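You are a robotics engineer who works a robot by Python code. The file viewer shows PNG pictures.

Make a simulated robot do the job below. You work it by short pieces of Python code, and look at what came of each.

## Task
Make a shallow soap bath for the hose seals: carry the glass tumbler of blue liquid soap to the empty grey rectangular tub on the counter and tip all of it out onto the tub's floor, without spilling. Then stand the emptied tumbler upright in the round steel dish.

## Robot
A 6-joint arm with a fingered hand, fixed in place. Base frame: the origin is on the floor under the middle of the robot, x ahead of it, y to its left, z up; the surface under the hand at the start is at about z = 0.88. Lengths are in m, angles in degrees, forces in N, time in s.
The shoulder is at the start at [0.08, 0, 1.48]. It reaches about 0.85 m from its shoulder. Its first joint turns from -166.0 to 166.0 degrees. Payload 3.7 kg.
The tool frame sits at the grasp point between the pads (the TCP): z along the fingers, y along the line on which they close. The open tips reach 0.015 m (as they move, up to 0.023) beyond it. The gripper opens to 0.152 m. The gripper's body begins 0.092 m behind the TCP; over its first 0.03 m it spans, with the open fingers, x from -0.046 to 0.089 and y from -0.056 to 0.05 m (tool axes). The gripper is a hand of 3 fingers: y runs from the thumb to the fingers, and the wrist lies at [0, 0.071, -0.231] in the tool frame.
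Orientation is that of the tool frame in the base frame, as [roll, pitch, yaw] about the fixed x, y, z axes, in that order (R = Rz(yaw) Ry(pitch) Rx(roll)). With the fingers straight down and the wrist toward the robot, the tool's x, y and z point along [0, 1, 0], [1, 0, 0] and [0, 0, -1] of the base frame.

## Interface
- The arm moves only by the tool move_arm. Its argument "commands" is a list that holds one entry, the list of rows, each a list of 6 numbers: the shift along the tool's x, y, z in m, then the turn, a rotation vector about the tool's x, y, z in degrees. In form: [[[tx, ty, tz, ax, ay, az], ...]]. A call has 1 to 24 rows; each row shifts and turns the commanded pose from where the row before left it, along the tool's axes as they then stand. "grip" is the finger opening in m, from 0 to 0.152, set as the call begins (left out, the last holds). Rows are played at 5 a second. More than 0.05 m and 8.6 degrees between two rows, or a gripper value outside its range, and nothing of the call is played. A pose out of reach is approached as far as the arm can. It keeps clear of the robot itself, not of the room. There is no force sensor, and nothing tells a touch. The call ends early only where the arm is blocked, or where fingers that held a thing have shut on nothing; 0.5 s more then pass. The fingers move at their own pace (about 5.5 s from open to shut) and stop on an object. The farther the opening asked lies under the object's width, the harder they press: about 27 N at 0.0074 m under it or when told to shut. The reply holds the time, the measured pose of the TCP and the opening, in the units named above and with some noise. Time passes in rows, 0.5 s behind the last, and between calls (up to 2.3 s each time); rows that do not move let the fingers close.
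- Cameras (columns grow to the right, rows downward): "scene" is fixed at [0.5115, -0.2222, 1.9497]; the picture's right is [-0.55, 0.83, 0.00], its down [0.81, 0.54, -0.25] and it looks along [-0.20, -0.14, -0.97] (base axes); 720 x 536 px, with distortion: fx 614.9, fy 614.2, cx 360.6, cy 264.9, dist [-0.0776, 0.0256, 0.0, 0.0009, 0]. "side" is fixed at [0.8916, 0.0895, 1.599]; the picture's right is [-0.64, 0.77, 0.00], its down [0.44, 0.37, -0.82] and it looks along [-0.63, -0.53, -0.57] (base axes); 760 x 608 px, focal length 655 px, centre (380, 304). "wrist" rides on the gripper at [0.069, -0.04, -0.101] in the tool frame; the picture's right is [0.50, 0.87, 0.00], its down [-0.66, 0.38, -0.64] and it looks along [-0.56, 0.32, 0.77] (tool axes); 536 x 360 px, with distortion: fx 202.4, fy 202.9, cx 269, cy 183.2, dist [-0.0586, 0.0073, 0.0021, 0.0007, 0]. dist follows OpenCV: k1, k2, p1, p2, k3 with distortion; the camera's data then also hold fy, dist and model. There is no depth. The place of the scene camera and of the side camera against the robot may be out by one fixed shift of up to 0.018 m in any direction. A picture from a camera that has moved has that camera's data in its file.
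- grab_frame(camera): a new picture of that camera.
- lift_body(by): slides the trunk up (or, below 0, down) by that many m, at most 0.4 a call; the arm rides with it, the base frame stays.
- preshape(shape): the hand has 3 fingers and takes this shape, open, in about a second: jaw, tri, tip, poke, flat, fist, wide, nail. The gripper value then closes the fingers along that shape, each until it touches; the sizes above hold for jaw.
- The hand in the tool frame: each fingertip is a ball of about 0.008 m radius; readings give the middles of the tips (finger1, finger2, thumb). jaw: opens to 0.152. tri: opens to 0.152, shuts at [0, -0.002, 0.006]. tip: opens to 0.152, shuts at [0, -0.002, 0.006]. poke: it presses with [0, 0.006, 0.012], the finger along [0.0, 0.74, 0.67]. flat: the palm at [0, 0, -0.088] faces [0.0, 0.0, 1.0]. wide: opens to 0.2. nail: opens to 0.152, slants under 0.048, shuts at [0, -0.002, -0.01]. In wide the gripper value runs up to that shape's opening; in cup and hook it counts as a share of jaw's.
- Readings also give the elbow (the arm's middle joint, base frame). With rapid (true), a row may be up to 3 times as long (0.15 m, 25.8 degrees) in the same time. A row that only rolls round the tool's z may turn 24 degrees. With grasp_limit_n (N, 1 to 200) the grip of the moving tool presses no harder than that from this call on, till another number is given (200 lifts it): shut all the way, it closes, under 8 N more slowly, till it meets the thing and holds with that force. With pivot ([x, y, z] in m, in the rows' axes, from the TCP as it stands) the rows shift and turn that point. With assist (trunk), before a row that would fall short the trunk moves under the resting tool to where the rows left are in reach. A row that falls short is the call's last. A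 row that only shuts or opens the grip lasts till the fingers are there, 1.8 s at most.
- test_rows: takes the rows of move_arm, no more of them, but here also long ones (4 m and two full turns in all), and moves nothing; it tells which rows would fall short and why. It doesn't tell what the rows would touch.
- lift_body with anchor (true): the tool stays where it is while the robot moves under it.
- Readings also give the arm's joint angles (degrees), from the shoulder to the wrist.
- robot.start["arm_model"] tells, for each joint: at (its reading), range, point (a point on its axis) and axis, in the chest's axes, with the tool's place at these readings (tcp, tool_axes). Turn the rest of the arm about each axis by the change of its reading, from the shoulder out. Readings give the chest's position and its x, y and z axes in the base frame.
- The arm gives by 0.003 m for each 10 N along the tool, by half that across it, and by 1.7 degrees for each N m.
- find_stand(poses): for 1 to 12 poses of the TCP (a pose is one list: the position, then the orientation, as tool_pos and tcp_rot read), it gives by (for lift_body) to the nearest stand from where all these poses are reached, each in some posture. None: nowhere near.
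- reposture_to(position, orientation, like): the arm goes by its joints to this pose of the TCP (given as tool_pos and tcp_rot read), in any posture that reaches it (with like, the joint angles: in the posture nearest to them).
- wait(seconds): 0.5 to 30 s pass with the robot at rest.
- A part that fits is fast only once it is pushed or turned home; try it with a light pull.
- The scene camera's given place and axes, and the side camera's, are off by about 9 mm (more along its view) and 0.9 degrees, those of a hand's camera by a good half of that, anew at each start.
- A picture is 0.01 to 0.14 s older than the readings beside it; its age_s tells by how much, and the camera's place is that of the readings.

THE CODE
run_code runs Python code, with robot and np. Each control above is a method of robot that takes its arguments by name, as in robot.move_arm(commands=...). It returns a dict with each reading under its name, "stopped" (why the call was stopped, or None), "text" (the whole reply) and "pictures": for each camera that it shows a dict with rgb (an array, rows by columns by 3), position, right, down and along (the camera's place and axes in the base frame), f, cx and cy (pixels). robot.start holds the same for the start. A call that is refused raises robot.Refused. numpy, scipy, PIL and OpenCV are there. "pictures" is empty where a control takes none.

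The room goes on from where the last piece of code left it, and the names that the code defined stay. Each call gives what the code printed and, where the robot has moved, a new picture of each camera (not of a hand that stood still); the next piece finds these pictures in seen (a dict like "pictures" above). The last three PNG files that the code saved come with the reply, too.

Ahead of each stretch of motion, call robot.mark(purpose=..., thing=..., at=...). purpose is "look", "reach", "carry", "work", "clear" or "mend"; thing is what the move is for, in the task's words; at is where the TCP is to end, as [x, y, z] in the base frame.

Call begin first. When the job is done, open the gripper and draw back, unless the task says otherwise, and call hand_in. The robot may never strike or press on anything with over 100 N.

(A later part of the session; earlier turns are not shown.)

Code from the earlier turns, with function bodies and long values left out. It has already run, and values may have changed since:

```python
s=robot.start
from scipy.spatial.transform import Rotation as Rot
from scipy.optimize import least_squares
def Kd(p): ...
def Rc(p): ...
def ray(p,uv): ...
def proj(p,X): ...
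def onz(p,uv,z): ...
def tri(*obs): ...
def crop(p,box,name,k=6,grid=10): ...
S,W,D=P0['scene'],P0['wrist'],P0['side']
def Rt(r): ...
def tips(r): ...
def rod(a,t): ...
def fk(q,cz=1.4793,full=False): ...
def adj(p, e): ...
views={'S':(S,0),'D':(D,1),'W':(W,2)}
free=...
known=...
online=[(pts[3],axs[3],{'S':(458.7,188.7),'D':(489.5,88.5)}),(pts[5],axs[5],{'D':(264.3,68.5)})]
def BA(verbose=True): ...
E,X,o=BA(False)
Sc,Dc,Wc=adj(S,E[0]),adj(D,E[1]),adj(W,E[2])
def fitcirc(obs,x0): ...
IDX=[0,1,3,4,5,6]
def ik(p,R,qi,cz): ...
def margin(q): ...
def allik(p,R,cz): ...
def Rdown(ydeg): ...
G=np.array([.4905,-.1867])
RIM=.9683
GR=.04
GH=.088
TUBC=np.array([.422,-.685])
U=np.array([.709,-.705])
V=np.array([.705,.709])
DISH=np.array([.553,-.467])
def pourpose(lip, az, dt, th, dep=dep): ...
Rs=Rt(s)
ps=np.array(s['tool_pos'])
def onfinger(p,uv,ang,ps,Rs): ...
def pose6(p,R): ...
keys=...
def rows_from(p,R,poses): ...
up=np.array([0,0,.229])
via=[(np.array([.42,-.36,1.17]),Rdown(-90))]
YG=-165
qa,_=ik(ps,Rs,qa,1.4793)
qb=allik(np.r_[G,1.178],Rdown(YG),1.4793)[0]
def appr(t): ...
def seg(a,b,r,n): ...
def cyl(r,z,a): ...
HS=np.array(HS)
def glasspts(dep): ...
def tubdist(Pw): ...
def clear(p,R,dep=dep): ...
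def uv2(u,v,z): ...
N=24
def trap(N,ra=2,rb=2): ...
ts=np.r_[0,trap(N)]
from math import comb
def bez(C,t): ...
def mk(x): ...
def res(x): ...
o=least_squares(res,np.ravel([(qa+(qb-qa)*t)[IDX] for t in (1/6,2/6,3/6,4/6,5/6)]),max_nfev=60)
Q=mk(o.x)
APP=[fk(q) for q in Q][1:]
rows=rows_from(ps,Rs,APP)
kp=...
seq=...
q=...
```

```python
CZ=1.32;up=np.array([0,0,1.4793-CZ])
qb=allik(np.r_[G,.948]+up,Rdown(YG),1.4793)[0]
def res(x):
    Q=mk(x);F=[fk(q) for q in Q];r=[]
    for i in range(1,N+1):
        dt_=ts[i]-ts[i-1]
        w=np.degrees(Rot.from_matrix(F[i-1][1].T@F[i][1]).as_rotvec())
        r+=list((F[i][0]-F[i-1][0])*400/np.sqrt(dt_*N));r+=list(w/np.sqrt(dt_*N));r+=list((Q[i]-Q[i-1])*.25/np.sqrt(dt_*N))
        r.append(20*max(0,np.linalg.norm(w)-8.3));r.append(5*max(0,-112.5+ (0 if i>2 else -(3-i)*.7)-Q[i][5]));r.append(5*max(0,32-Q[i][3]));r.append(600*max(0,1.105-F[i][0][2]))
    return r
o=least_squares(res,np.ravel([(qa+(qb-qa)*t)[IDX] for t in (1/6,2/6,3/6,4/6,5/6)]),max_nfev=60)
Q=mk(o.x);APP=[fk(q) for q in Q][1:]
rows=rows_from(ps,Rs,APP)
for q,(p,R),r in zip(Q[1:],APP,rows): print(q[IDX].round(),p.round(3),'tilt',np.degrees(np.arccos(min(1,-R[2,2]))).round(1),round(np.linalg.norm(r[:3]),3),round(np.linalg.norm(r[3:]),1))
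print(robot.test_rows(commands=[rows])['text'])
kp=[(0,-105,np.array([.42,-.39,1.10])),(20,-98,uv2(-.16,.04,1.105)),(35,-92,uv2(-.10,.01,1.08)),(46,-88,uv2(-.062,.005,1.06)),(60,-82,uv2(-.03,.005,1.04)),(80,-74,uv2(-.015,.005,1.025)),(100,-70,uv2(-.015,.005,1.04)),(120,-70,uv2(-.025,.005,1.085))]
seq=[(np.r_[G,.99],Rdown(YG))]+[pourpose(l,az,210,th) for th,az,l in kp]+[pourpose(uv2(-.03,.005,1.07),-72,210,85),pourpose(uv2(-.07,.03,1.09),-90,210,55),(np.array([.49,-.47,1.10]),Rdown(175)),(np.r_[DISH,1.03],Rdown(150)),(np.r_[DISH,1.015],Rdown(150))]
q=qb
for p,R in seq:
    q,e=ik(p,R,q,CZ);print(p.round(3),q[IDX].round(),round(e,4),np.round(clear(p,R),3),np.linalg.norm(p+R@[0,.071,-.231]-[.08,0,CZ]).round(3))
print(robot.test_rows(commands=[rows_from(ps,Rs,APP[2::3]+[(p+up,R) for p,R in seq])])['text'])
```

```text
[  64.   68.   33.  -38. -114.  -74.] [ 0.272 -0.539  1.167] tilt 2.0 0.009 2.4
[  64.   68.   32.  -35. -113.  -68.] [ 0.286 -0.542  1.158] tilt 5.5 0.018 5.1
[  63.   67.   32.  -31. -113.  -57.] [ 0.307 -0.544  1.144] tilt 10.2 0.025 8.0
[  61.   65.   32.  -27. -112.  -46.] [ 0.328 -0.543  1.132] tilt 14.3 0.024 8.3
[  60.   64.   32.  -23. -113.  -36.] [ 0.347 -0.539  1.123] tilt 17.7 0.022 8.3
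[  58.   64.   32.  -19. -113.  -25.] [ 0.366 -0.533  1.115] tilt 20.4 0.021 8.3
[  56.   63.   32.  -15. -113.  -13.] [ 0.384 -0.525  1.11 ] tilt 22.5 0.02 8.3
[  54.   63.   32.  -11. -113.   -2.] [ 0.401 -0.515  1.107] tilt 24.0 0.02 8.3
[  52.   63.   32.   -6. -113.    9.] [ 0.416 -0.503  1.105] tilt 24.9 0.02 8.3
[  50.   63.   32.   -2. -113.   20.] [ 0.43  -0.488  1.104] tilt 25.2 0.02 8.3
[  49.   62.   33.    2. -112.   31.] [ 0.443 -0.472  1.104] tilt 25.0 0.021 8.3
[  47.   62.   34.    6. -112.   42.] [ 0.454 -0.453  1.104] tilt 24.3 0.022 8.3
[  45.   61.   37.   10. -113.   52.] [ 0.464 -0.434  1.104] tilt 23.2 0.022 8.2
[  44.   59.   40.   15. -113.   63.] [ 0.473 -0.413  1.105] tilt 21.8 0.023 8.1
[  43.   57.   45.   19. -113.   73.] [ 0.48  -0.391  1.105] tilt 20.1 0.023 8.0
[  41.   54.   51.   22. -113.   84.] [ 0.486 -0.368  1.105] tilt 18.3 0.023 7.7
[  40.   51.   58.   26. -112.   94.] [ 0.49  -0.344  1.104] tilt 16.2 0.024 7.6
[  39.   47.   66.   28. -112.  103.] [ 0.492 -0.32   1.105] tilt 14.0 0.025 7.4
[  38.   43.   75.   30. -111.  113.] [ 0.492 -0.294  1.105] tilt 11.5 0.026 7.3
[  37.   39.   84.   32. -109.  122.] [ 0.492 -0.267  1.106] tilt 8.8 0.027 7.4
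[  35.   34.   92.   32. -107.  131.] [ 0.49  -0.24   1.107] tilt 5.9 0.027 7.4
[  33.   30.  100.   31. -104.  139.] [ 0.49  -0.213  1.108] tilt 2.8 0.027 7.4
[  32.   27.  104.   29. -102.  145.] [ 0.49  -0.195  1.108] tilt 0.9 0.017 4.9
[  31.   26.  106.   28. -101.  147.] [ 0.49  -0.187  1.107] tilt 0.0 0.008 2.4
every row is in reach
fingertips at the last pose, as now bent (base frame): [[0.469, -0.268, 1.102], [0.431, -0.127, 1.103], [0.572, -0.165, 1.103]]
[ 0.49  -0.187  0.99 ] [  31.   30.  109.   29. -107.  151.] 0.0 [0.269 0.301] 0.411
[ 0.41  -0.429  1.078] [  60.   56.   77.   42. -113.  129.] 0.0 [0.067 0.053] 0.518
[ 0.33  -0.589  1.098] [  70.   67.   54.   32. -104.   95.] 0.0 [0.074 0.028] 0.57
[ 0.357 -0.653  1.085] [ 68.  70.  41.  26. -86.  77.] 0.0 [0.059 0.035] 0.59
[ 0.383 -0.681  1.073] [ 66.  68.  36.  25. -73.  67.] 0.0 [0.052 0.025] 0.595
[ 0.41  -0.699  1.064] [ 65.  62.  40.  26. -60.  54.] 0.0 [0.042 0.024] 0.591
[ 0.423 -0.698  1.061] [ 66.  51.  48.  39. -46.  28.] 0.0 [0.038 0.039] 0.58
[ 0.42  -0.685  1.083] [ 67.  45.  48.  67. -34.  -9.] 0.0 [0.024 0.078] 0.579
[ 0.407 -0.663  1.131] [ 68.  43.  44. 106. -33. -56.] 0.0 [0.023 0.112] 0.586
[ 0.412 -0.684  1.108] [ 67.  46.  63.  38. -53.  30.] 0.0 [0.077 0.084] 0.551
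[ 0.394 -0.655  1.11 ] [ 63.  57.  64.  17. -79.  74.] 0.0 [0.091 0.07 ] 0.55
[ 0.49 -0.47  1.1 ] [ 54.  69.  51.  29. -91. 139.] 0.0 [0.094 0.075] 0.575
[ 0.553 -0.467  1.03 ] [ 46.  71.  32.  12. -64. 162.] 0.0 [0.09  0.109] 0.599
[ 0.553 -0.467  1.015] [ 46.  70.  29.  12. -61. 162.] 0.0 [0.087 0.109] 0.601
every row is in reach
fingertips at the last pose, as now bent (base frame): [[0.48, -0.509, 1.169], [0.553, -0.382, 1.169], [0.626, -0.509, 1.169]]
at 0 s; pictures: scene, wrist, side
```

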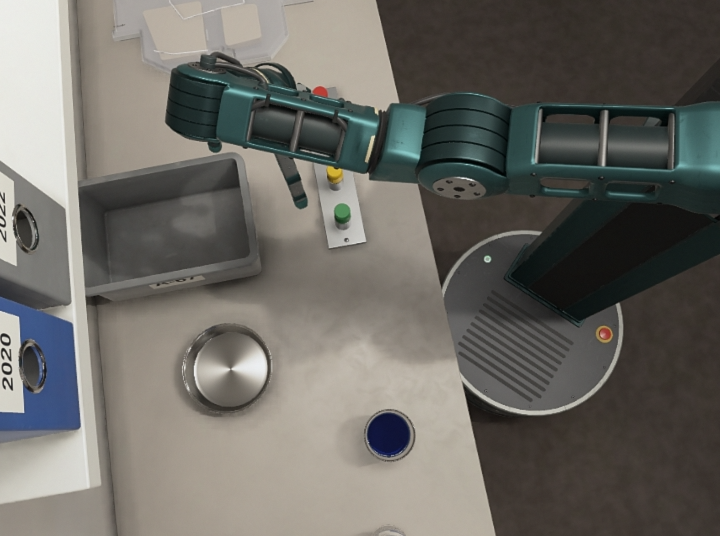

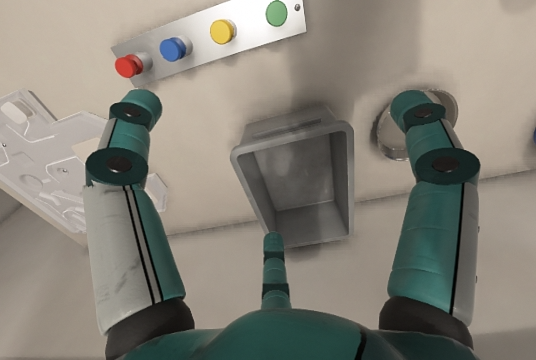

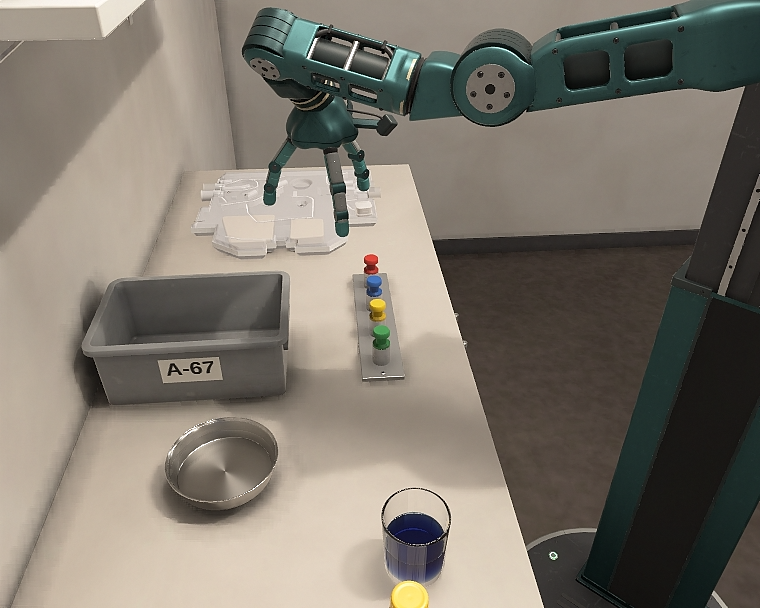

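```python
robot.mark(purpose="reach",thing="glass tumbler of blue liquid soap",at=[float(G[0]),float(G[1]),0.948])
r1=robot.move_arm(commands=[rows],grip=0.115);print(r1['text'],r1['stopped'])
```

```text
t: 5.2
tool_pos: [0.4906, -0.1852, 1.1089]
tcp_rot: [-179.9, 0.3, -75.1]
finger_gap: 0.1127
shape: jaw
fingertips: [[0.058, 0.0327, 0.0056], [-0.0569, 0.0336, 0.0059], [0.0005, -0.0661, 0.0062]]
joint angles: [30.9, 26.0, 0.0, 106.3, 28.2, -100.6, 147.5]
elbow: [0.2332, -0.0961, 1.186]
joints allow a turn about the tool's z of: [30.0, -30.0]
trunk travel left (down, up): [-0.84, 0.0]
chest position: [-0.0012, 0.0004, 1.4793]
chest axes: [[1.0, 0.0, 0.0], [0.0, 1.0, 0.0], [0.0, 0.0, 1.0]] None
at 5 s; pictures: scene, wrist, side
```

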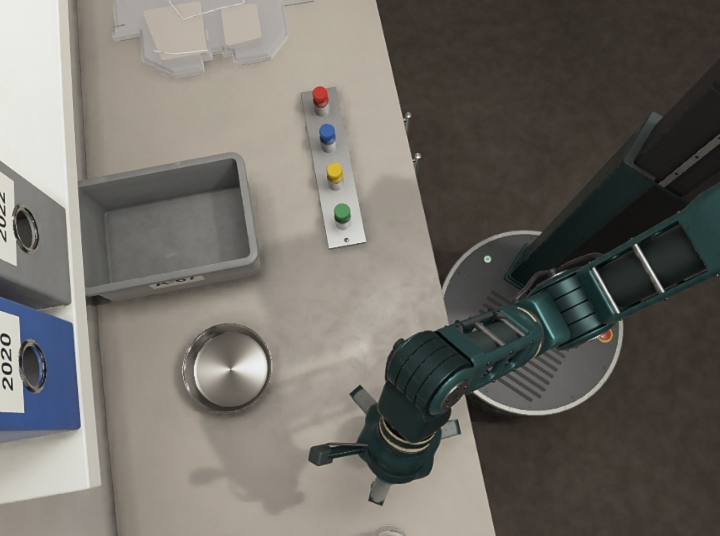

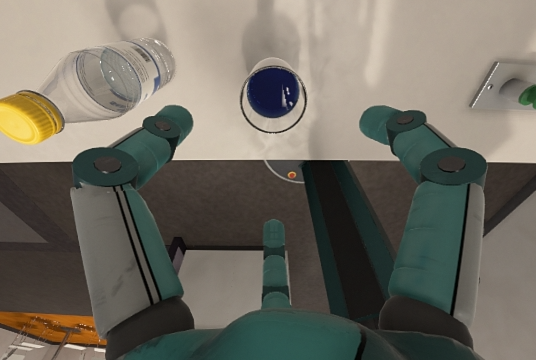

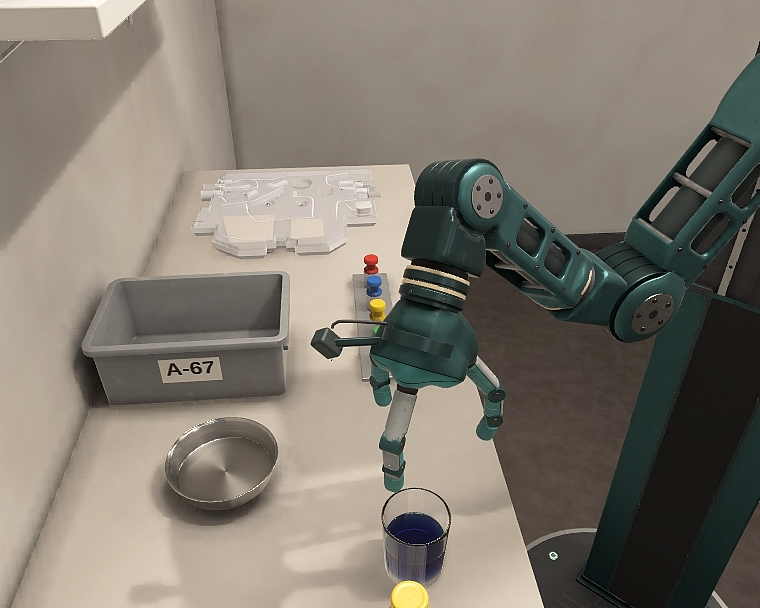

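```python
P1=dict(seen);W1=P1['wrist'];print({k:v for k,v in W1.items() if k!='rgb'})
def over(p,pts,box,name,k=6):
    from PIL import ImageDraw
    im=crop(p,box,name,k);d=ImageDraw.Draw(im)
    for u,v in proj(p,pts):
        x,y=(u-box[0]+.5)*k,(v-box[1]+.5)*k;d.ellipse([x-2,y-2,x+2,y+2],fill='red')
    im.save(name)
circ=lambda c,r,z,n=24:np.array([[c[0]+r*np.cos(a),c[1]+r*np.sin(a),z] for a in np.linspace(0,2*np.pi,n,endpoint=False)])
T1=tips(r1)
over(adj(W1,E[2]),np.r_[circ(G,GR,RIM),circ(G,.0352,.9285)],(220,40,330,200),'a.png',8)
over(adj(P1['side'],E[1]),np.r_[T1,circ(G,GR,RIM)],(340,160,690,560),'b.png',3)
over(adj(W1,E[2]),np.array([X[k] for k in ('pl1','pl2','screw')]),(446,40,536,130),'c.png',8)
print('cap',tri((adj(W1,E[2]),(14,122)),(Dc,(409.5,595))))
```

```text
{'position': array([ 0.546 , -0.2429,  1.2077]), 'right': array([-0.7079, -0.7063, -0.0047]), 'down': array([-0.5422,  0.5392,  0.6445]), 'along': array([-0.4526,  0.4587, -0.7647]), 'f': 202.4, 'cx': 269.0, 'cy': 183.2, 'fy': 202.9, 'dist': array([-0.0586,  0.0073,  0.0021,  0.0007,  0.    ]), 'model': 'radial', 'age_s': 0.027}
cap (array([ 0.6339, -0.0887,  1.0933]), [0.0001, 0.0001])
at 5 s; pictures: a.png, b.png, c.png
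```

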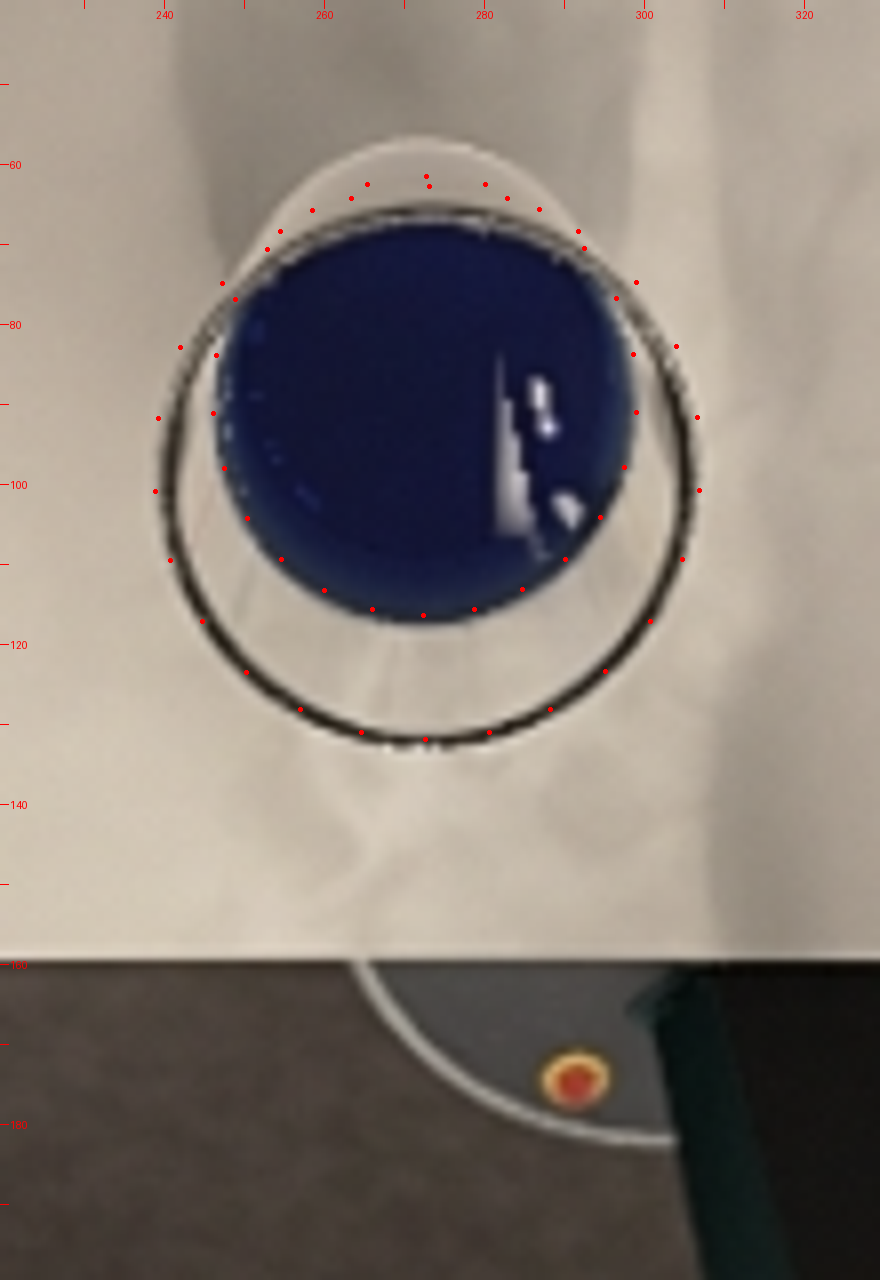

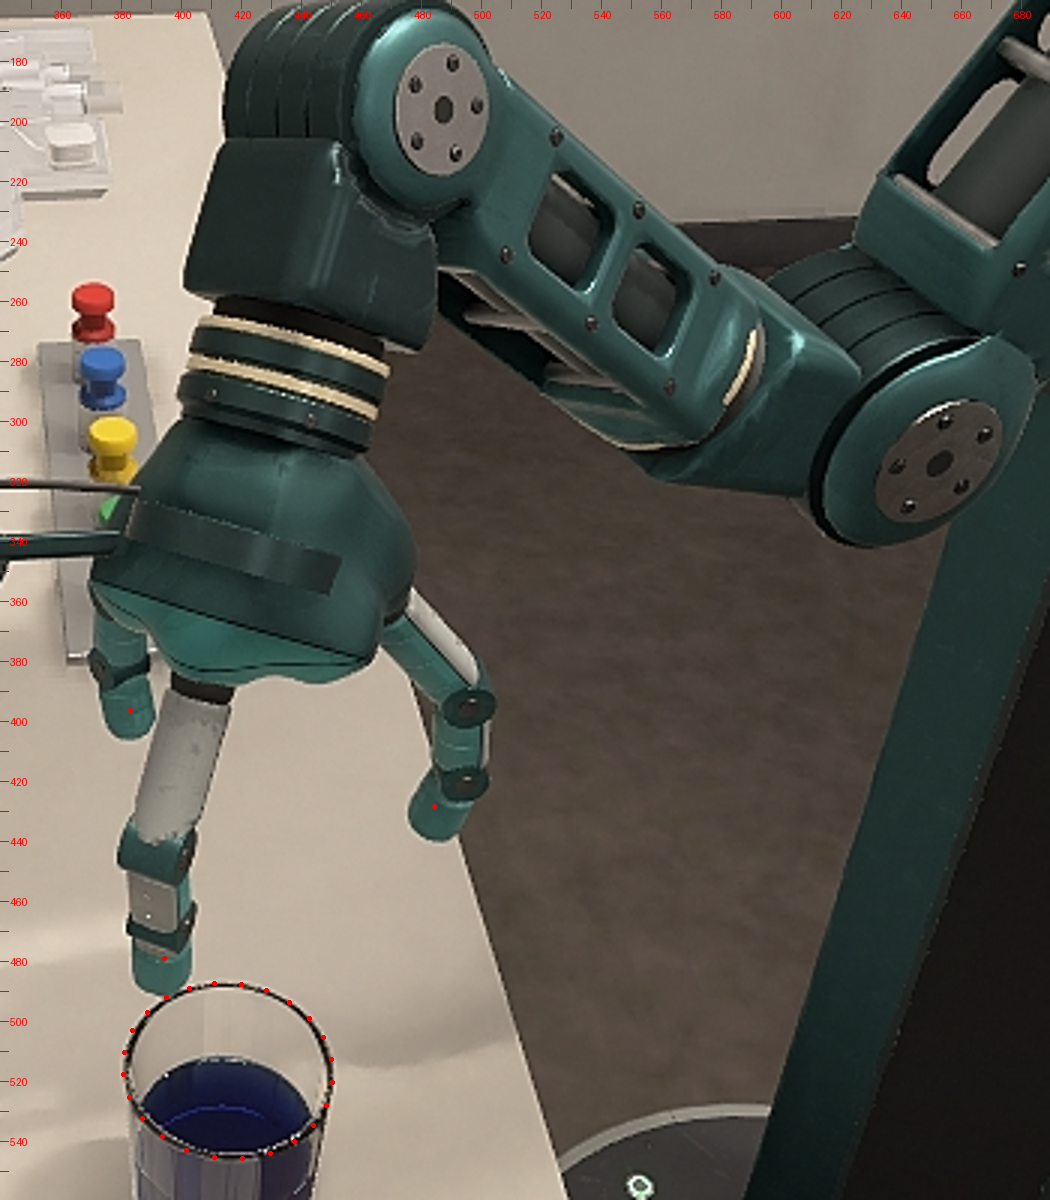

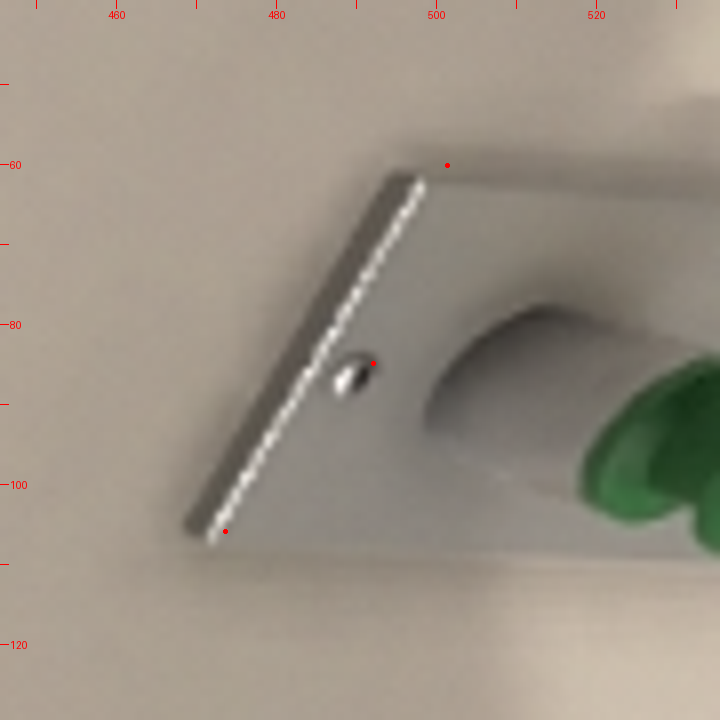

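```python
views['W1']=(W1,2)
free['pl1']['W1']=(498.3,62);free['pl2']['W1']=(471.8,107.2);free['screw']['W1']=(490,86.3)
free['rimc']={'S':(389.15,434.85),'D':(415.6,515.8),'W1':(272.8,100.2)}
free['estop']={'S':(603.7,333.7),'W1':(291.3,174.3)}
known+=[(T1[0],{'D':(382.3,398.3)}),(T1[1],{'D':(484.3,430.7)}),(T1[2],{'D':(392.7,481.7)})]
_,_,pts,axs=fk(r1['joint angles'],full=True)
online+=[(pts[3],axs[3],{'D':(652.3,314)}),(pts[5],axs[5],{'D':(487,196)})]
E,X,o=BA()
Sc,Dc=adj(S,E[0]),adj(D,E[1]);W1c=adj(W1,E[2])
ro=[(Sc,[(363.3,434.5),(415,435),(389,408.4),(389,461.3)]),(Dc,[(380.7,516),(450.7,518),(414,487.1),(417,546.2)]),(W1c,[(239.5,100),(306.4,100),(273,64.8),(272,133)])]
print('rim',fitcirc(ro,[.5,-.18,.98,.04]))
print('dishrim',fitcirc([(Sc,[(181.5,369),(272.3,366),(228,323),(226,414.5)]),(Dc,[(164.2,467),(277.5,451),(231,416.5),(211,502.5)])],[.55,-.46,.92,.07]))
for z in (.875,.88,.885): print(z,[round(float(a[:2]@[.703,-.711]),4) for a in (onz(W1c,(272,159.4),z),onz(Dc,(543,606),z),onz(Sc,(495,534),z))],onz(W1c,(271.5,56.5),z))
```

```text
cost 15.363273419590158 182 1.7574002304569567
[[ -0.44 -15.    12.2    0.19  -0.28  -0.68]
 [  5.54  -4.9   12.06  -0.32   0.04  -0.17]
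 [ -4.59   3.21  -2.1   -0.05   0.34   0.09]] [-0.0118 -0.0056 -0.0027  0.2637  0.2405] [-0.0453 -0.0362 -0.0433 -0.0336]
green [ 0.2269 -0.4585  0.9494]
yellow [ 0.1728 -0.5123  0.9495]
blue [ 0.1195 -0.5658  0.9494]
red [ 0.0647 -0.6203  0.9493]
screw [ 0.2507 -0.4347  0.8873]
pl1 [ 0.2809 -0.4528  0.8859]
pl2 [ 0.2328 -0.4043  0.8861]
pl3 [ 0.0088 -0.6288  0.8857]
pl4 [ 0.0569 -0.6773  0.8859]
dish [ 0.5519 -0.4657  0.8914]
lab1 [ 0.5168 -0.6514  0.921 ]
lab2 [ 0.4519 -0.5897  0.92  ]
led [-0.0809 -0.1915  0.2437]
tubA [ 0.2633 -0.6492  0.9978]
tubB [ 0.3861 -0.5233  0.9977]
tubC [ 0.5818 -0.7162  0.9978]
tubF [ 0.4571 -0.8332  0.8873]
sc1 [ 0.2287 -0.2268  1.4239]
sc2 [ 0.2044 -0.1752  1.4383]
rimc [ 0.4898 -0.1869  0.9695]
estop [-0.0843  0.197   0.2318]
rim (array([ 0.4893, -0.1866,  0.9706,  0.0396]), np.float64(0.0005))
dishrim (array([ 0.5524, -0.4649,  0.9216,  0.0752]), np.float64(0.0008))
0.875 [0.3331, 0.3329, 0.333] [ 0.51448606 -0.21041219  0.875     ]
0.88 [0.3364, 0.3344, 0.3339] [ 0.51499102 -0.21083545  0.88      ]
0.885 [0.3397, 0.336, 0.3347] [ 0.51549598 -0.2112587   0.885     ]
at 5 s; pictures: none, as the robot has not moved
```

```python
G=np.array([.4895,-.1867]);RIM=.970;GR=.0396
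TUBC=((X['tubA']+X['tubC'])/2)[:2];DISH=np.array([.5522,-.4653])
r2=robot.lift_body(by=-0.16);print(r2['text'],r2['stopped'])
```

```text
t: 7.7
tool_pos: [0.4902, -0.1853, 0.9494]
tcp_rot: [-179.9, 0.2, -75.0]
finger_gap: 0.1127
shape: jaw
fingertips: [[0.058, 0.0327, 0.0056], [-0.0569, 0.0336, 0.0059], [0.0005, -0.0661, 0.0062]]
joint angles: [30.9, 26.2, 0.0, 106.5, 28.3, -101.0, 147.6]
elbow: [0.2369, -0.0936, 1.0287]
trunk travel left (down, up): [-0.68, 0.16]
chest position: [-0.0009, 0.0004, 1.3176]
chest axes: [[1.0, 0.0, 0.0001], [0.0, 1.0, 0.0], [-0.0001, 0.0, 1.0]] None
at 8 s; pictures: scene, wrist, side
```

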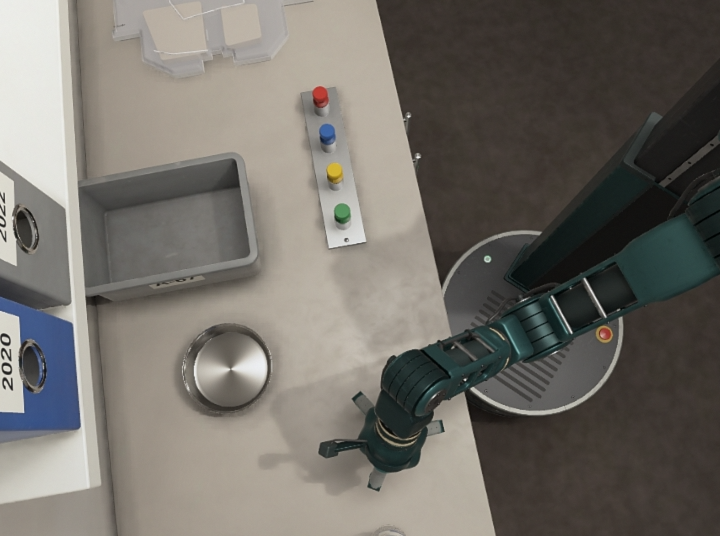

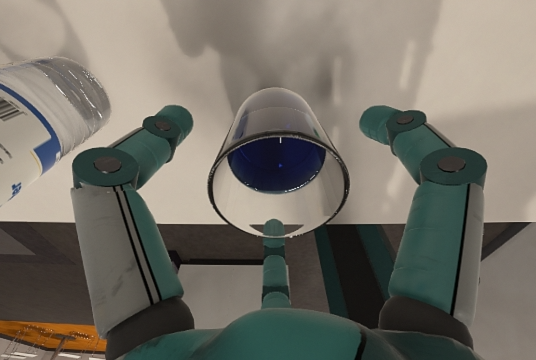

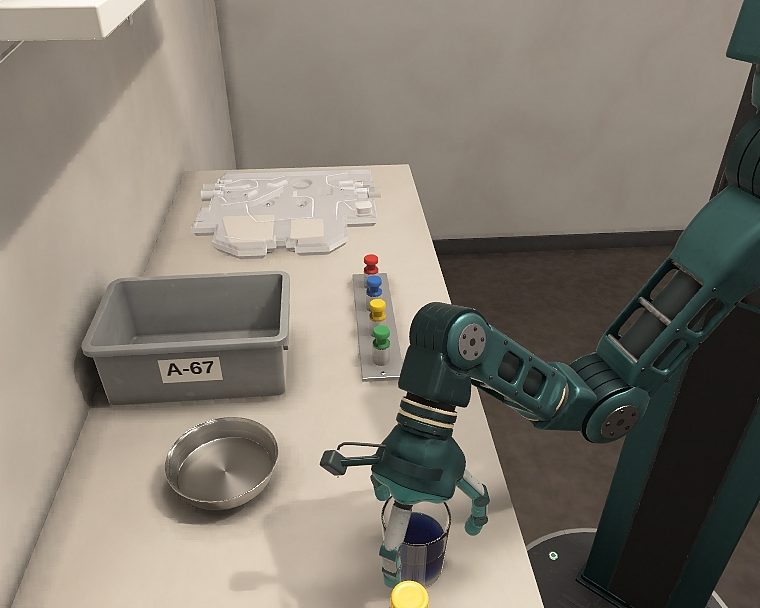

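```python
P2=dict(seen);W2c=adj(P2['wrist'],E[2]);T2=tips(r2)
over(W2c,np.r_[circ(G,GR,RIM),circ(G,.0345,.881),T2],(140,70,420,260),'a.png',5)
over(adj(P2['side'],E[1]),np.r_[T2,circ(G,GR,RIM)],(350,440,510,608),'b.png',6)
print(fitcirc([(W2c,[(207,187),(350,187),(278,129.5),(277,238),(228,146),(329,146)]),ro[2]],[.5,-.18,.98,.04]),T2.mean(0))
```

```text
(array([ 0.4893, -0.1871,  0.9721,  0.0392]), np.float64(0.0006)) [ 0.49027826 -0.18580985  0.94349807]
at 8 s; pictures: a.png, b.png
```

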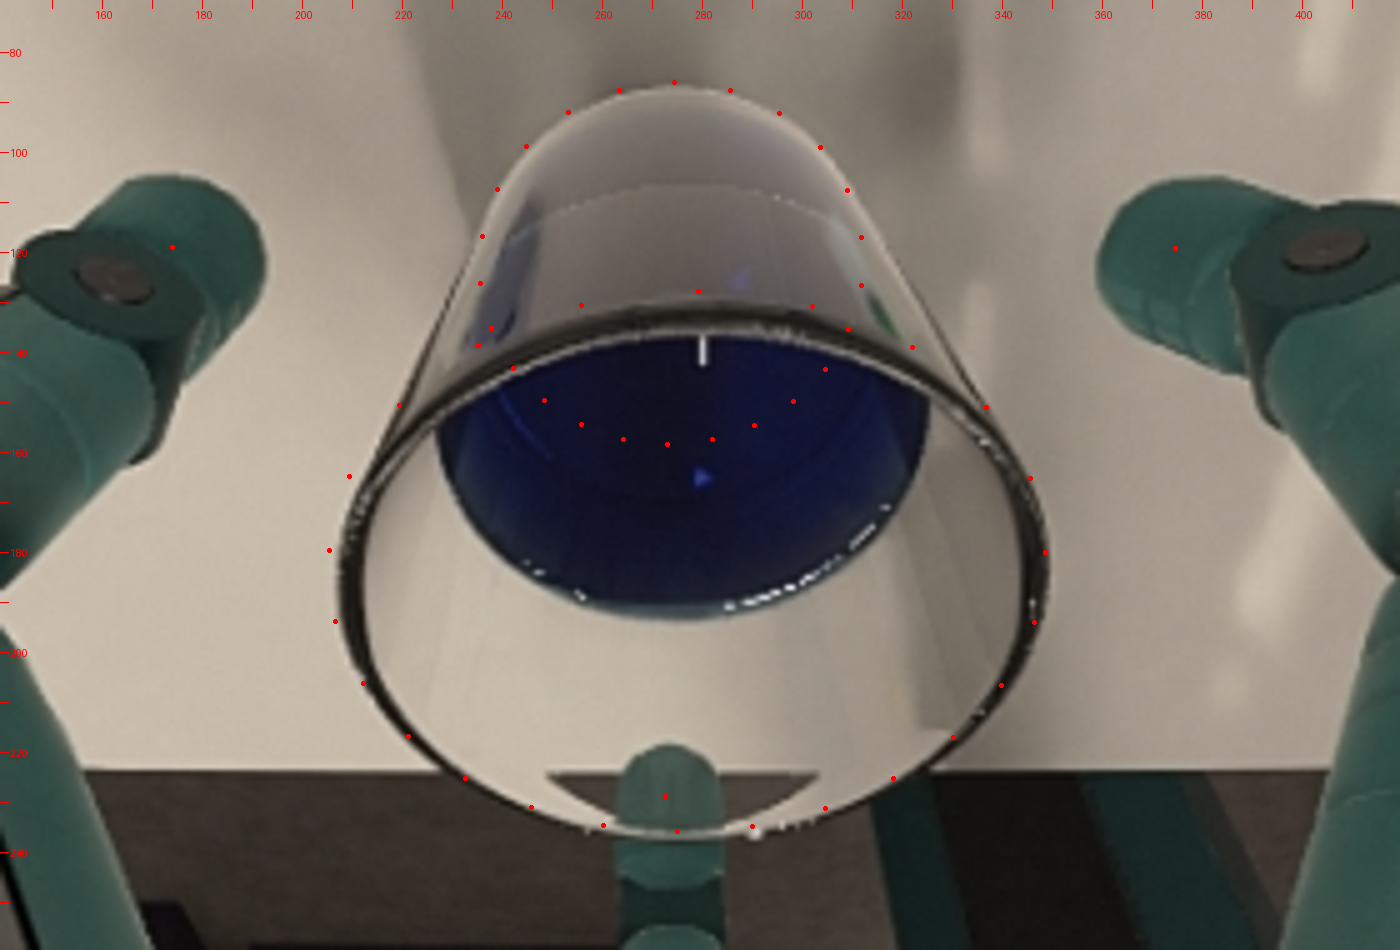

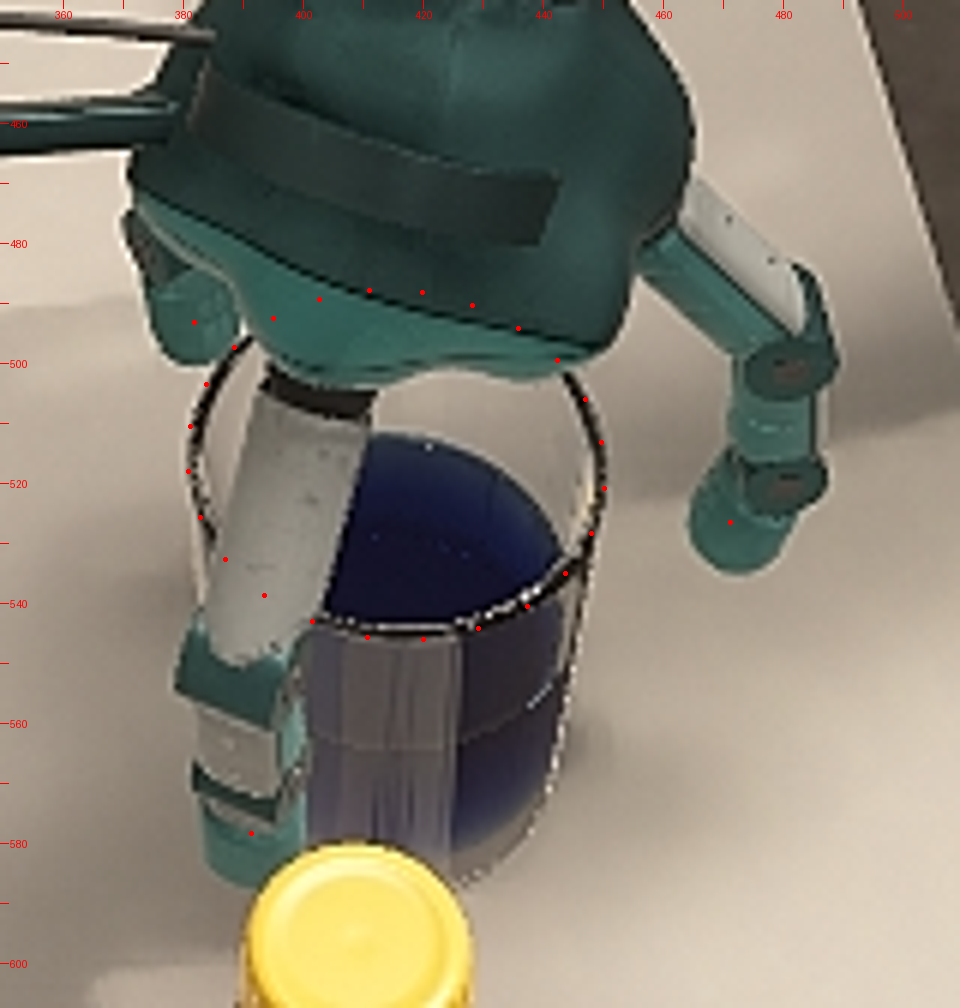

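```python
p2=np.array(r2['tool_pos']);R2=Rt(r2)
d=np.array([-.001,-.0013,-.004])
rows=rows_from(p2,R2,[(p2+d*t,R2) for t in (.4,.8,1)])+[[0.]*6]*7
r3=robot.move_arm(commands=[rows],grip=0.062);print(r3['text'],r3['stopped'])
```

```text
t: 9.9
tool_pos: [0.4903, -0.186, 0.9451]
tcp_rot: [180.0, 0.2, -75.0]
finger_gap: 0.0698
shape: jaw
fingertips: [[0.0361, 0.0211, 0.006], [-0.0376, 0.0211, 0.0061], [-0.0007, -0.043, 0.0053]]
joint angles: [31.0, 25.7, 0.0, 106.0, 28.2, -100.3, 147.0]
elbow: [0.2361, -0.0913, 1.0264]
joints allow a turn about the tool's z of: [30.0, -30.0]
trunk travel left (down, up): [-0.68, 0.16]
chest position: [-0.0005, 0.0001, 1.3176]
chest axes: [[1.0, 0.0, -0.0002], [0.0, 1.0, 0.0002], [0.0002, -0.0002, 1.0]] None
at 10 s; pictures: scene, wrist, side
```

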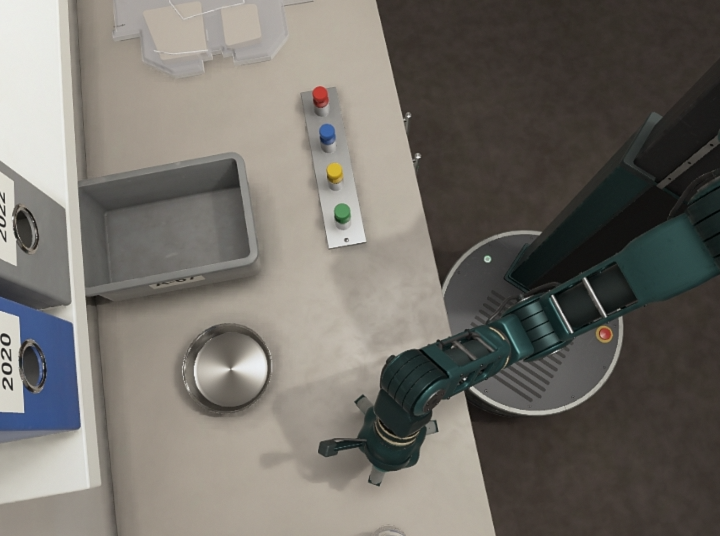

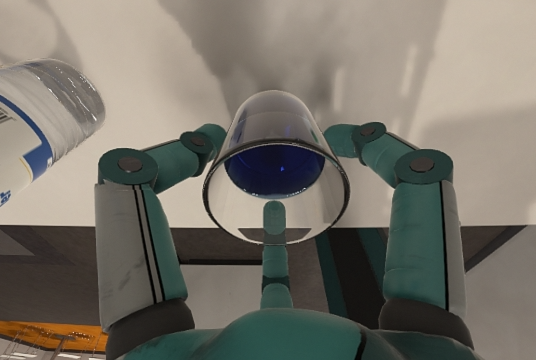

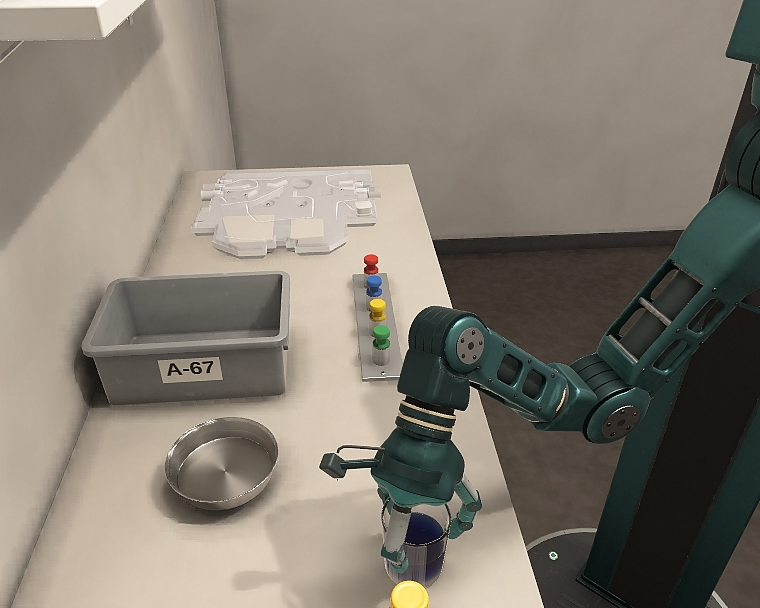

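```python
from scipy.interpolate import PchipInterpolator,CubicSpline
P3=dict(seen);p3=np.array(r3['tool_pos']);R3=Rt(r3);dep=.026;GH=.090;CZ=1.3176
W3c=adj(P3['wrist'],E[2])
print([onfinger(Dc,uv,150,p3,R3) for uv in [(458,527),(466,521),(473,504)]])
HS=[]
for a in (30,150,270):
    HS+=seg(cyl(.044,.006,a),cyl(.058,-.008,a),.011,3)+seg(cyl(.058,-.008,a),cyl(.068,-.042,a),.012,5)+seg(cyl(.068,-.042,a),cyl(.037,-.092,a),.013,6)+seg(cyl(.035,-.105,a),cyl(.025,-.13,a),.022,2)
for a in range(0,360,30): HS+=seg(cyl(.035,-.1,a),cyl(.028,-.14,a),.012,3)
HS+=seg([0,0,-.14],[0,.071,-.231],.045,5)+[np.r_[0,.071,-.231,.055],np.r_[.075,-.043,-.108,.025]]
HS=np.array(HS)
def tubdist(Pw):
    u=(Pw[:,:2]-TUBC)@U;v=(Pw[:,:2]-TUBC)@V
    a=np.abs(u)-.143;b=np.abs(v)-.0935
    sd=np.where((a<0)&(b<0),np.maximum(a,b),np.hypot(np.maximum(a,0),np.maximum(b,0)))
    return np.hypot(np.maximum(np.abs(sd)-.007,0),np.maximum(Pw[:,2]-.998,0))
KT=np.array([#th, az,u,v,z
[26,-98,-.128,.026,1.098],[36,-94,-.092,.016,1.082],[46,-89,-.060,.010,1.063],[58,-83,-.035,.006,1.042],[70,-77,-.020,.004,1.028],[82,-72,-.016,.003,1.024],[92,-69,-.016,.003,1.032],[104,-68,-.019,.003,1.052],[120,-68,-.027,.003,1.088]])
PF=PchipInterpolator(KT[:,0],KT[:,1:])
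def pp(th):
    az,u,v,z=PF(th);return pourpose(uv2(u,v,z),az,210,th,dep)
def report(seq,q,cz,p,R):
    rows=rows_from(p,R,seq)
    for (p,R),r in zip(seq,rows):
        q,e=ik(p,R,q,cz);lip=p+R@cyl(GR,-dep,210)
        print(p.round(3),'th',np.degrees(np.arccos(min(1,-R[2,2]))).round(1),q[IDX].round(),'ERR' if e>1e-4 else '','clr',np.round(clear(p,R,dep),3),'w',np.linalg.norm(p+R@[0,.071,-.231]-[.08,0,cz]).round(3),'lip',np.round([(lip[:2]-TUBC)@U,(lip[:2]-TUBC)@V,lip[2]],3),round(np.linalg.norm(r[:3]),3),round(np.linalg.norm(r[3:]),1))
    return rows
pe,Re=pp(26)
C=[p3,p3+[0,0,.09],[.50,-.25,1.03],[.46,-.40,1.09],[.385,-.52,1.112],pe]
tt=np.linspace(0,1,400);PP=np.array([bez(C,t) for t in tt]);L=np.r_[0,np.cumsum(np.linalg.norm(np.diff(PP,axis=0),axis=1))];L/=L[-1]
def carry(sf):
    p=bez(C,np.interp(sf,L,tt));x=max(0,(sf-.56)/.44);th=26*x**1.6;az=-105+7*x**1.6
    return p,pourpose(np.zeros(3),az,210,th,dep)[1]
seq=[carry(a) for a in trap(24,6,9)]
rows=report(seq,r3['joint angles'],CZ,p3,R3)
print(robot.test_rows(commands=[rows])['text'])
seq2=[pp(t) for t in range(30,121,6)]
_=report(seq2,[68,70,0,41,26,-86,77],CZ,pe,Re)
print(robot.test_rows(commands=[rows_from(p3,R3,seq[2::3]+seq2)])['text'])
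```

```text
[array([0.0508, 0.0002]), array([ 0.0595, -0.01  ]), array([ 0.0653, -0.0399])]
[ 0.49  -0.186  0.95 ] th 0.0 [  31.   26.  107.   28. -101.  148.]  clr [0.257 0.299] w 0.421 lip [-0.322  0.434  0.976] 0.005 0.2
[ 0.49  -0.187  0.959] th 0.0 [  31.   27.  107.   28. -103.  148.]  clr [0.257 0.298] w 0.419 lip [-0.321  0.434  0.985] 0.009 0.0
[ 0.491 -0.189  0.972] th 0.0 [  31.   29.  108.   29. -105.  149.]  clr [0.255 0.296] w 0.416 lip [-0.319  0.432  0.998] 0.014 0.0
[ 0.491 -0.196  0.989] th 0.0 [  32.   31.  108.   29. -107.  150.]  clr [0.25 0.29] w 0.415 lip [-0.315  0.428  1.015] 0.018 0.0
[ 0.49  -0.21   1.006] th 0.0 [  34.   34.  107.   31. -109.  150.]  clr [0.239 0.277] w 0.419 lip [-0.305  0.417  1.032] 0.022 0.0
[ 0.488 -0.232  1.022] th 0.0 [  36.   37.  105.   33. -111.  149.]  clr [0.222 0.257] w 0.427 lip [-0.291  0.4    1.048] 0.027 0.0
[ 0.483 -0.26   1.035] th 0.0 [  40.   40.  102.   35. -112.  147.]  clr [0.2   0.229] w 0.438 lip [-0.275  0.376  1.061] 0.032 0.0
[ 0.477 -0.289  1.046] th 0.0 [  43.   43.   98.   36. -113.  145.]  clr [0.175 0.201] w 0.452 lip [-0.259  0.351  1.072] 0.032 0.0
[ 0.469 -0.318  1.056] th 0.0 [  46.   46.   94.   38. -113.  142.]  clr [0.151 0.172] w 0.466 lip [-0.244  0.325  1.082] 0.032 0.0
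[ 0.46  -0.348  1.064] th 0.0 [  50.   49.   89.   39. -113.  140.]  clr [0.128 0.142] w 0.481 lip [-0.229  0.298  1.09 ] 0.032 0.0
[ 0.45  -0.377  1.072] th 0.0 [  53.   52.   84.   40. -113.  136.]  clr [0.109 0.112] w 0.497 lip [-0.216  0.271  1.098] 0.032 0.0
[ 0.439 -0.406  1.079] th 0.0 [  56.   56.   78.   41. -112.  133.]  clr [0.093 0.082] w 0.514 lip [-0.203  0.243  1.105] 0.032 0.0
[ 0.428 -0.434  1.085] th 0.7 [  58.   59.   72.   41. -111.  128.]  clr [0.08  0.054] w 0.53 lip [-0.191  0.214  1.11 ] 0.032 0.7
[ 0.416 -0.463  1.09 ] th 2.7 [  60.   62.   67.   40. -110.  123.]  clr [0.078 0.033] w 0.544 lip [-0.18   0.186  1.114] 0.032 2.1
[ 0.403 -0.492  1.094] th 5.5 [  62.   64.   62.   38. -108.  118.]  clr [0.083 0.035] w 0.555 lip [-0.17   0.157  1.116] 0.032 2.9
[ 0.391 -0.517  1.097] th 8.7 [  64.   66.   58.   36. -107.  112.]  clr [0.084 0.034] w 0.563 lip [-0.162  0.131  1.116] 0.028 3.3
[ 0.38  -0.54   1.098] th 11.9 [  65.   68.   54.   34. -105.  107.]  clr [0.079 0.03 ] w 0.57 lip [-0.154  0.108  1.115] 0.025 3.3
[ 0.371 -0.56   1.098] th 15.1 [  66.   69.   52.   32. -103.  103.]  clr [0.078 0.03 ] w 0.574 lip [-0.148  0.088  1.113] 0.022 3.2
[ 0.363 -0.578  1.097] th 18.0 [  67.   69.   50.   31. -101.   99.]  clr [0.076 0.029] w 0.577 lip [-0.143  0.07   1.11 ] 0.019 3.0
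[ 0.356 -0.592  1.096] th 20.5 [ 67.  70.  48.  30. -99.  96.]  clr [0.074 0.029] w 0.579 lip [-0.138  0.055  1.107] 0.016 2.6
[ 0.351 -0.603  1.095] th 22.6 [ 68.  70.  47.  29. -97.  93.]  clr [0.072 0.03 ] w 0.581 lip [-0.134  0.044  1.104] 0.013 2.2
[ 0.347 -0.612  1.094] th 24.3 [ 68.  70.  46.  28. -96.  91.]  clr [0.07  0.031] w 0.582 lip [-0.131  0.035  1.101] 0.009 1.7
[ 0.345 -0.618  1.093] th 25.4 [ 69.  70.  46.  28. -95.  89.]  clr [0.069 0.032] w 0.583 lip [-0.129  0.029  1.099] 0.006 1.2
[ 0.344 -0.621  1.092] th 26.0 [ 69.  70.  46.  28. -94.  89.]  clr [0.068 0.033] w 0.583 lip [-0.128  0.026  1.098] 0.003 0.6
every row is in reach
fingertips at the last pose, as now bent (base frame): [[0.337, -0.661, 1.105], [0.309, -0.599, 1.077], [0.382, -0.609, 1.078]]
[ 0.352 -0.635  1.089] th 30.0 [ 68.  70.  43.  26. -90.  85.]  clr [0.065 0.043] w 0.587 lip [-0.113  0.021  1.092] 0.017 4.3
[ 0.365 -0.654  1.084] th 36.0 [ 67.  70.  40.  24. -83.  79.]  clr [0.066 0.036] w 0.59 lip [-0.092  0.016  1.082] 0.024 6.5
[ 0.379 -0.67   1.078] th 42.0 [ 66.  69.  37.  24. -76.  73.]  clr [0.066 0.03 ] w 0.594 lip [-0.072  0.012  1.071] 0.023 6.7
[ 0.392 -0.683  1.071] th 48.0 [ 66.  68.  37.  24. -70.  67.]  clr [0.058 0.025] w 0.594 lip [-0.055  0.009  1.059] 0.019 6.7
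[ 0.402 -0.692  1.065] th 54.0 [ 65.  65.  38.  25. -65.  60.]  clr [0.05  0.022] w 0.593 lip [-0.042  0.007  1.048] 0.015 6.7
[ 0.41  -0.698  1.06 ] th 60.0 [ 65.  62.  40.  26. -60.  54.]  clr [0.045 0.021] w 0.59 lip [-0.032  0.006  1.039] 0.011 6.7
[ 0.417 -0.702  1.057] th 66.0 [ 65.  59.  42.  30. -56.  46.]  clr [0.039 0.023] w 0.589 lip [-0.023  0.005  1.031] 0.009 6.7
[ 0.421 -0.703  1.057] th 72.0 [ 66.  55.  44.  34. -52.  38.]  clr [0.034 0.027] w 0.585 lip [-0.019  0.004  1.027] 0.004 6.6
[ 0.423 -0.701  1.058] th 78.0 [ 66.  52.  46.  39. -48.  29.]  clr [0.03  0.033] w 0.583 lip [-0.017  0.003  1.025] 0.003 6.5
[ 0.423 -0.698  1.061] th 84.0 [ 67.  50.  47.  46. -45.  19.]  clr [0.028 0.042] w 0.581 lip [-0.016  0.003  1.024] 0.005 6.4
[ 0.422 -0.694  1.069] th 90.0 [ 68.  48.  48.  53. -42.   9.]  clr [0.028 0.055] w 0.579 lip [-0.016  0.003  1.03 ] 0.009 6.3
[ 0.421 -0.689  1.079] th 96.0 [ 68.  46.  48.  62. -39.  -2.]  clr [0.023 0.07 ] w 0.579 lip [-0.016  0.003  1.037] 0.011 6.1
[ 0.418 -0.684  1.092] th 102.0 [ 68.  45.  49.  70. -37. -13.]  clr [0.021 0.084] w 0.579 lip [-0.018  0.003  1.048] 0.014 6.0
[ 0.415 -0.678  1.106] th 108.0 [ 69.  44.  48.  81. -35. -26.]  clr [0.02  0.092] w 0.58 lip [-0.021  0.003  1.06 ] 0.015 6.0
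[ 0.411 -0.671  1.12 ] th 114.0 [ 69.  43.  47.  92. -34. -39.]  clr [0.02  0.102] w 0.582 lip [-0.023  0.003  1.073] 0.016 6.0
[ 0.407 -0.664  1.135] th 120.0 [ 69.  44.  44. 103. -36. -53.]  clr [0.02  0.114] w 0.585 lip [-0.027  0.003  1.088] 0.017 6.0
every row is in reach
fingertips at the last pose, as now bent (base frame): [[0.4, -0.65, 1.175], [0.378, -0.693, 1.12], [0.446, -0.665, 1.119]]
at 10 s; pictures: scene, wrist, side
```

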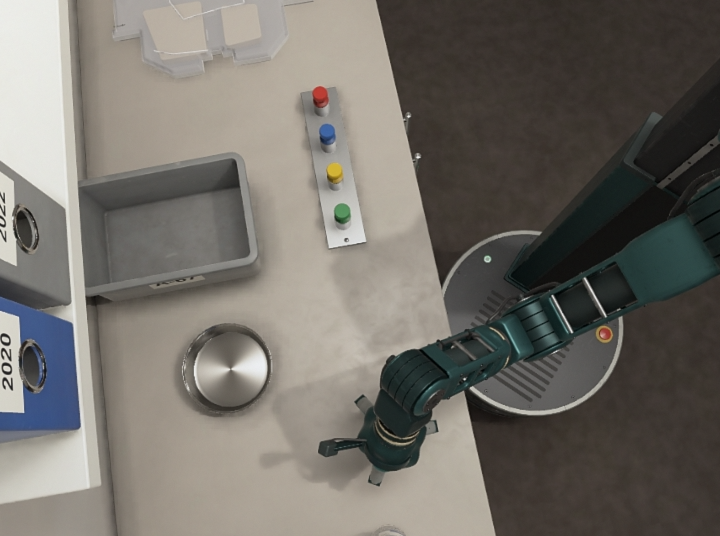

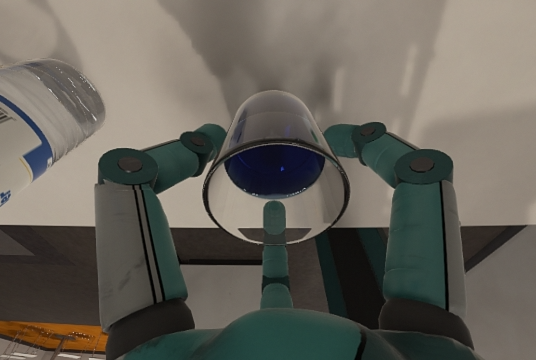

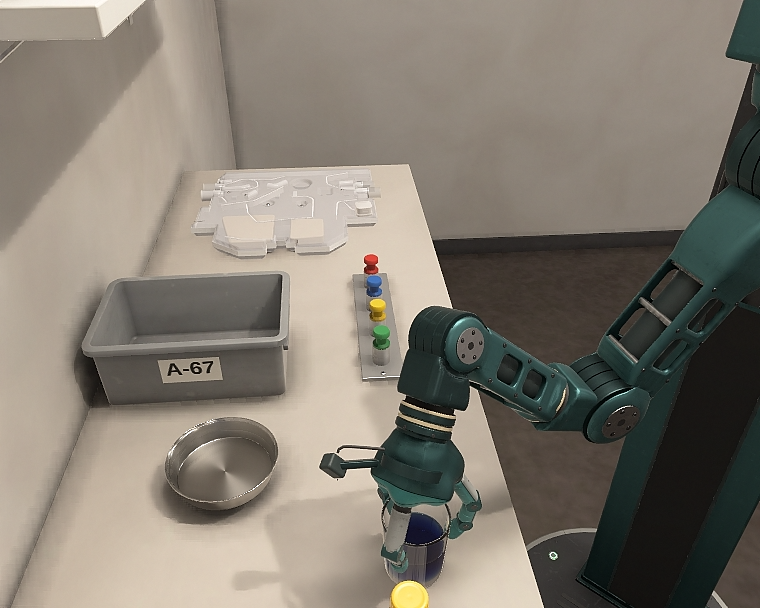

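```python
robot.mark(purpose="carry",thing="glass tumbler of blue liquid soap, to the grey tub",at=[float(a) for a in pe])
r4=robot.move_arm(commands=[rows]);print(r4['text'],r4['stopped']);print(pe,Rot.from_matrix(Re).as_euler('xyz',degrees=True))
```

```text
t: 15.9
tool_pos: [0.3429, -0.6208, 1.0922]
tcp_rot: [166.6, -22.4, -65.4]
finger_gap: 0.0698
shape: jaw
fingertips: [[0.0361, 0.0211, 0.006], [-0.0376, 0.0211, 0.0061], [-0.0007, -0.043, 0.0053]]
joint angles: [68.8, 69.4, 0.0, 46.6, 28.0, -94.6, 88.8]
elbow: [0.2003, -0.308, 1.2305]
joints allow a turn about the tool's z of: [80.0, -20.0]
trunk travel left (down, up): [-0.68, 0.16]
chest position: [0.0007, -0.0004, 1.3191]
chest axes: [[1.0, 0.0, -0.0003], [0.0, 1.0, 0.0008], [0.0003, -0.0008, 1.0]] None
[ 0.34356665 -0.62056636  1.09199085] [166.29499367 -22.31141924 -65.28489139]
at 16 s; pictures: scene, wrist, side
```

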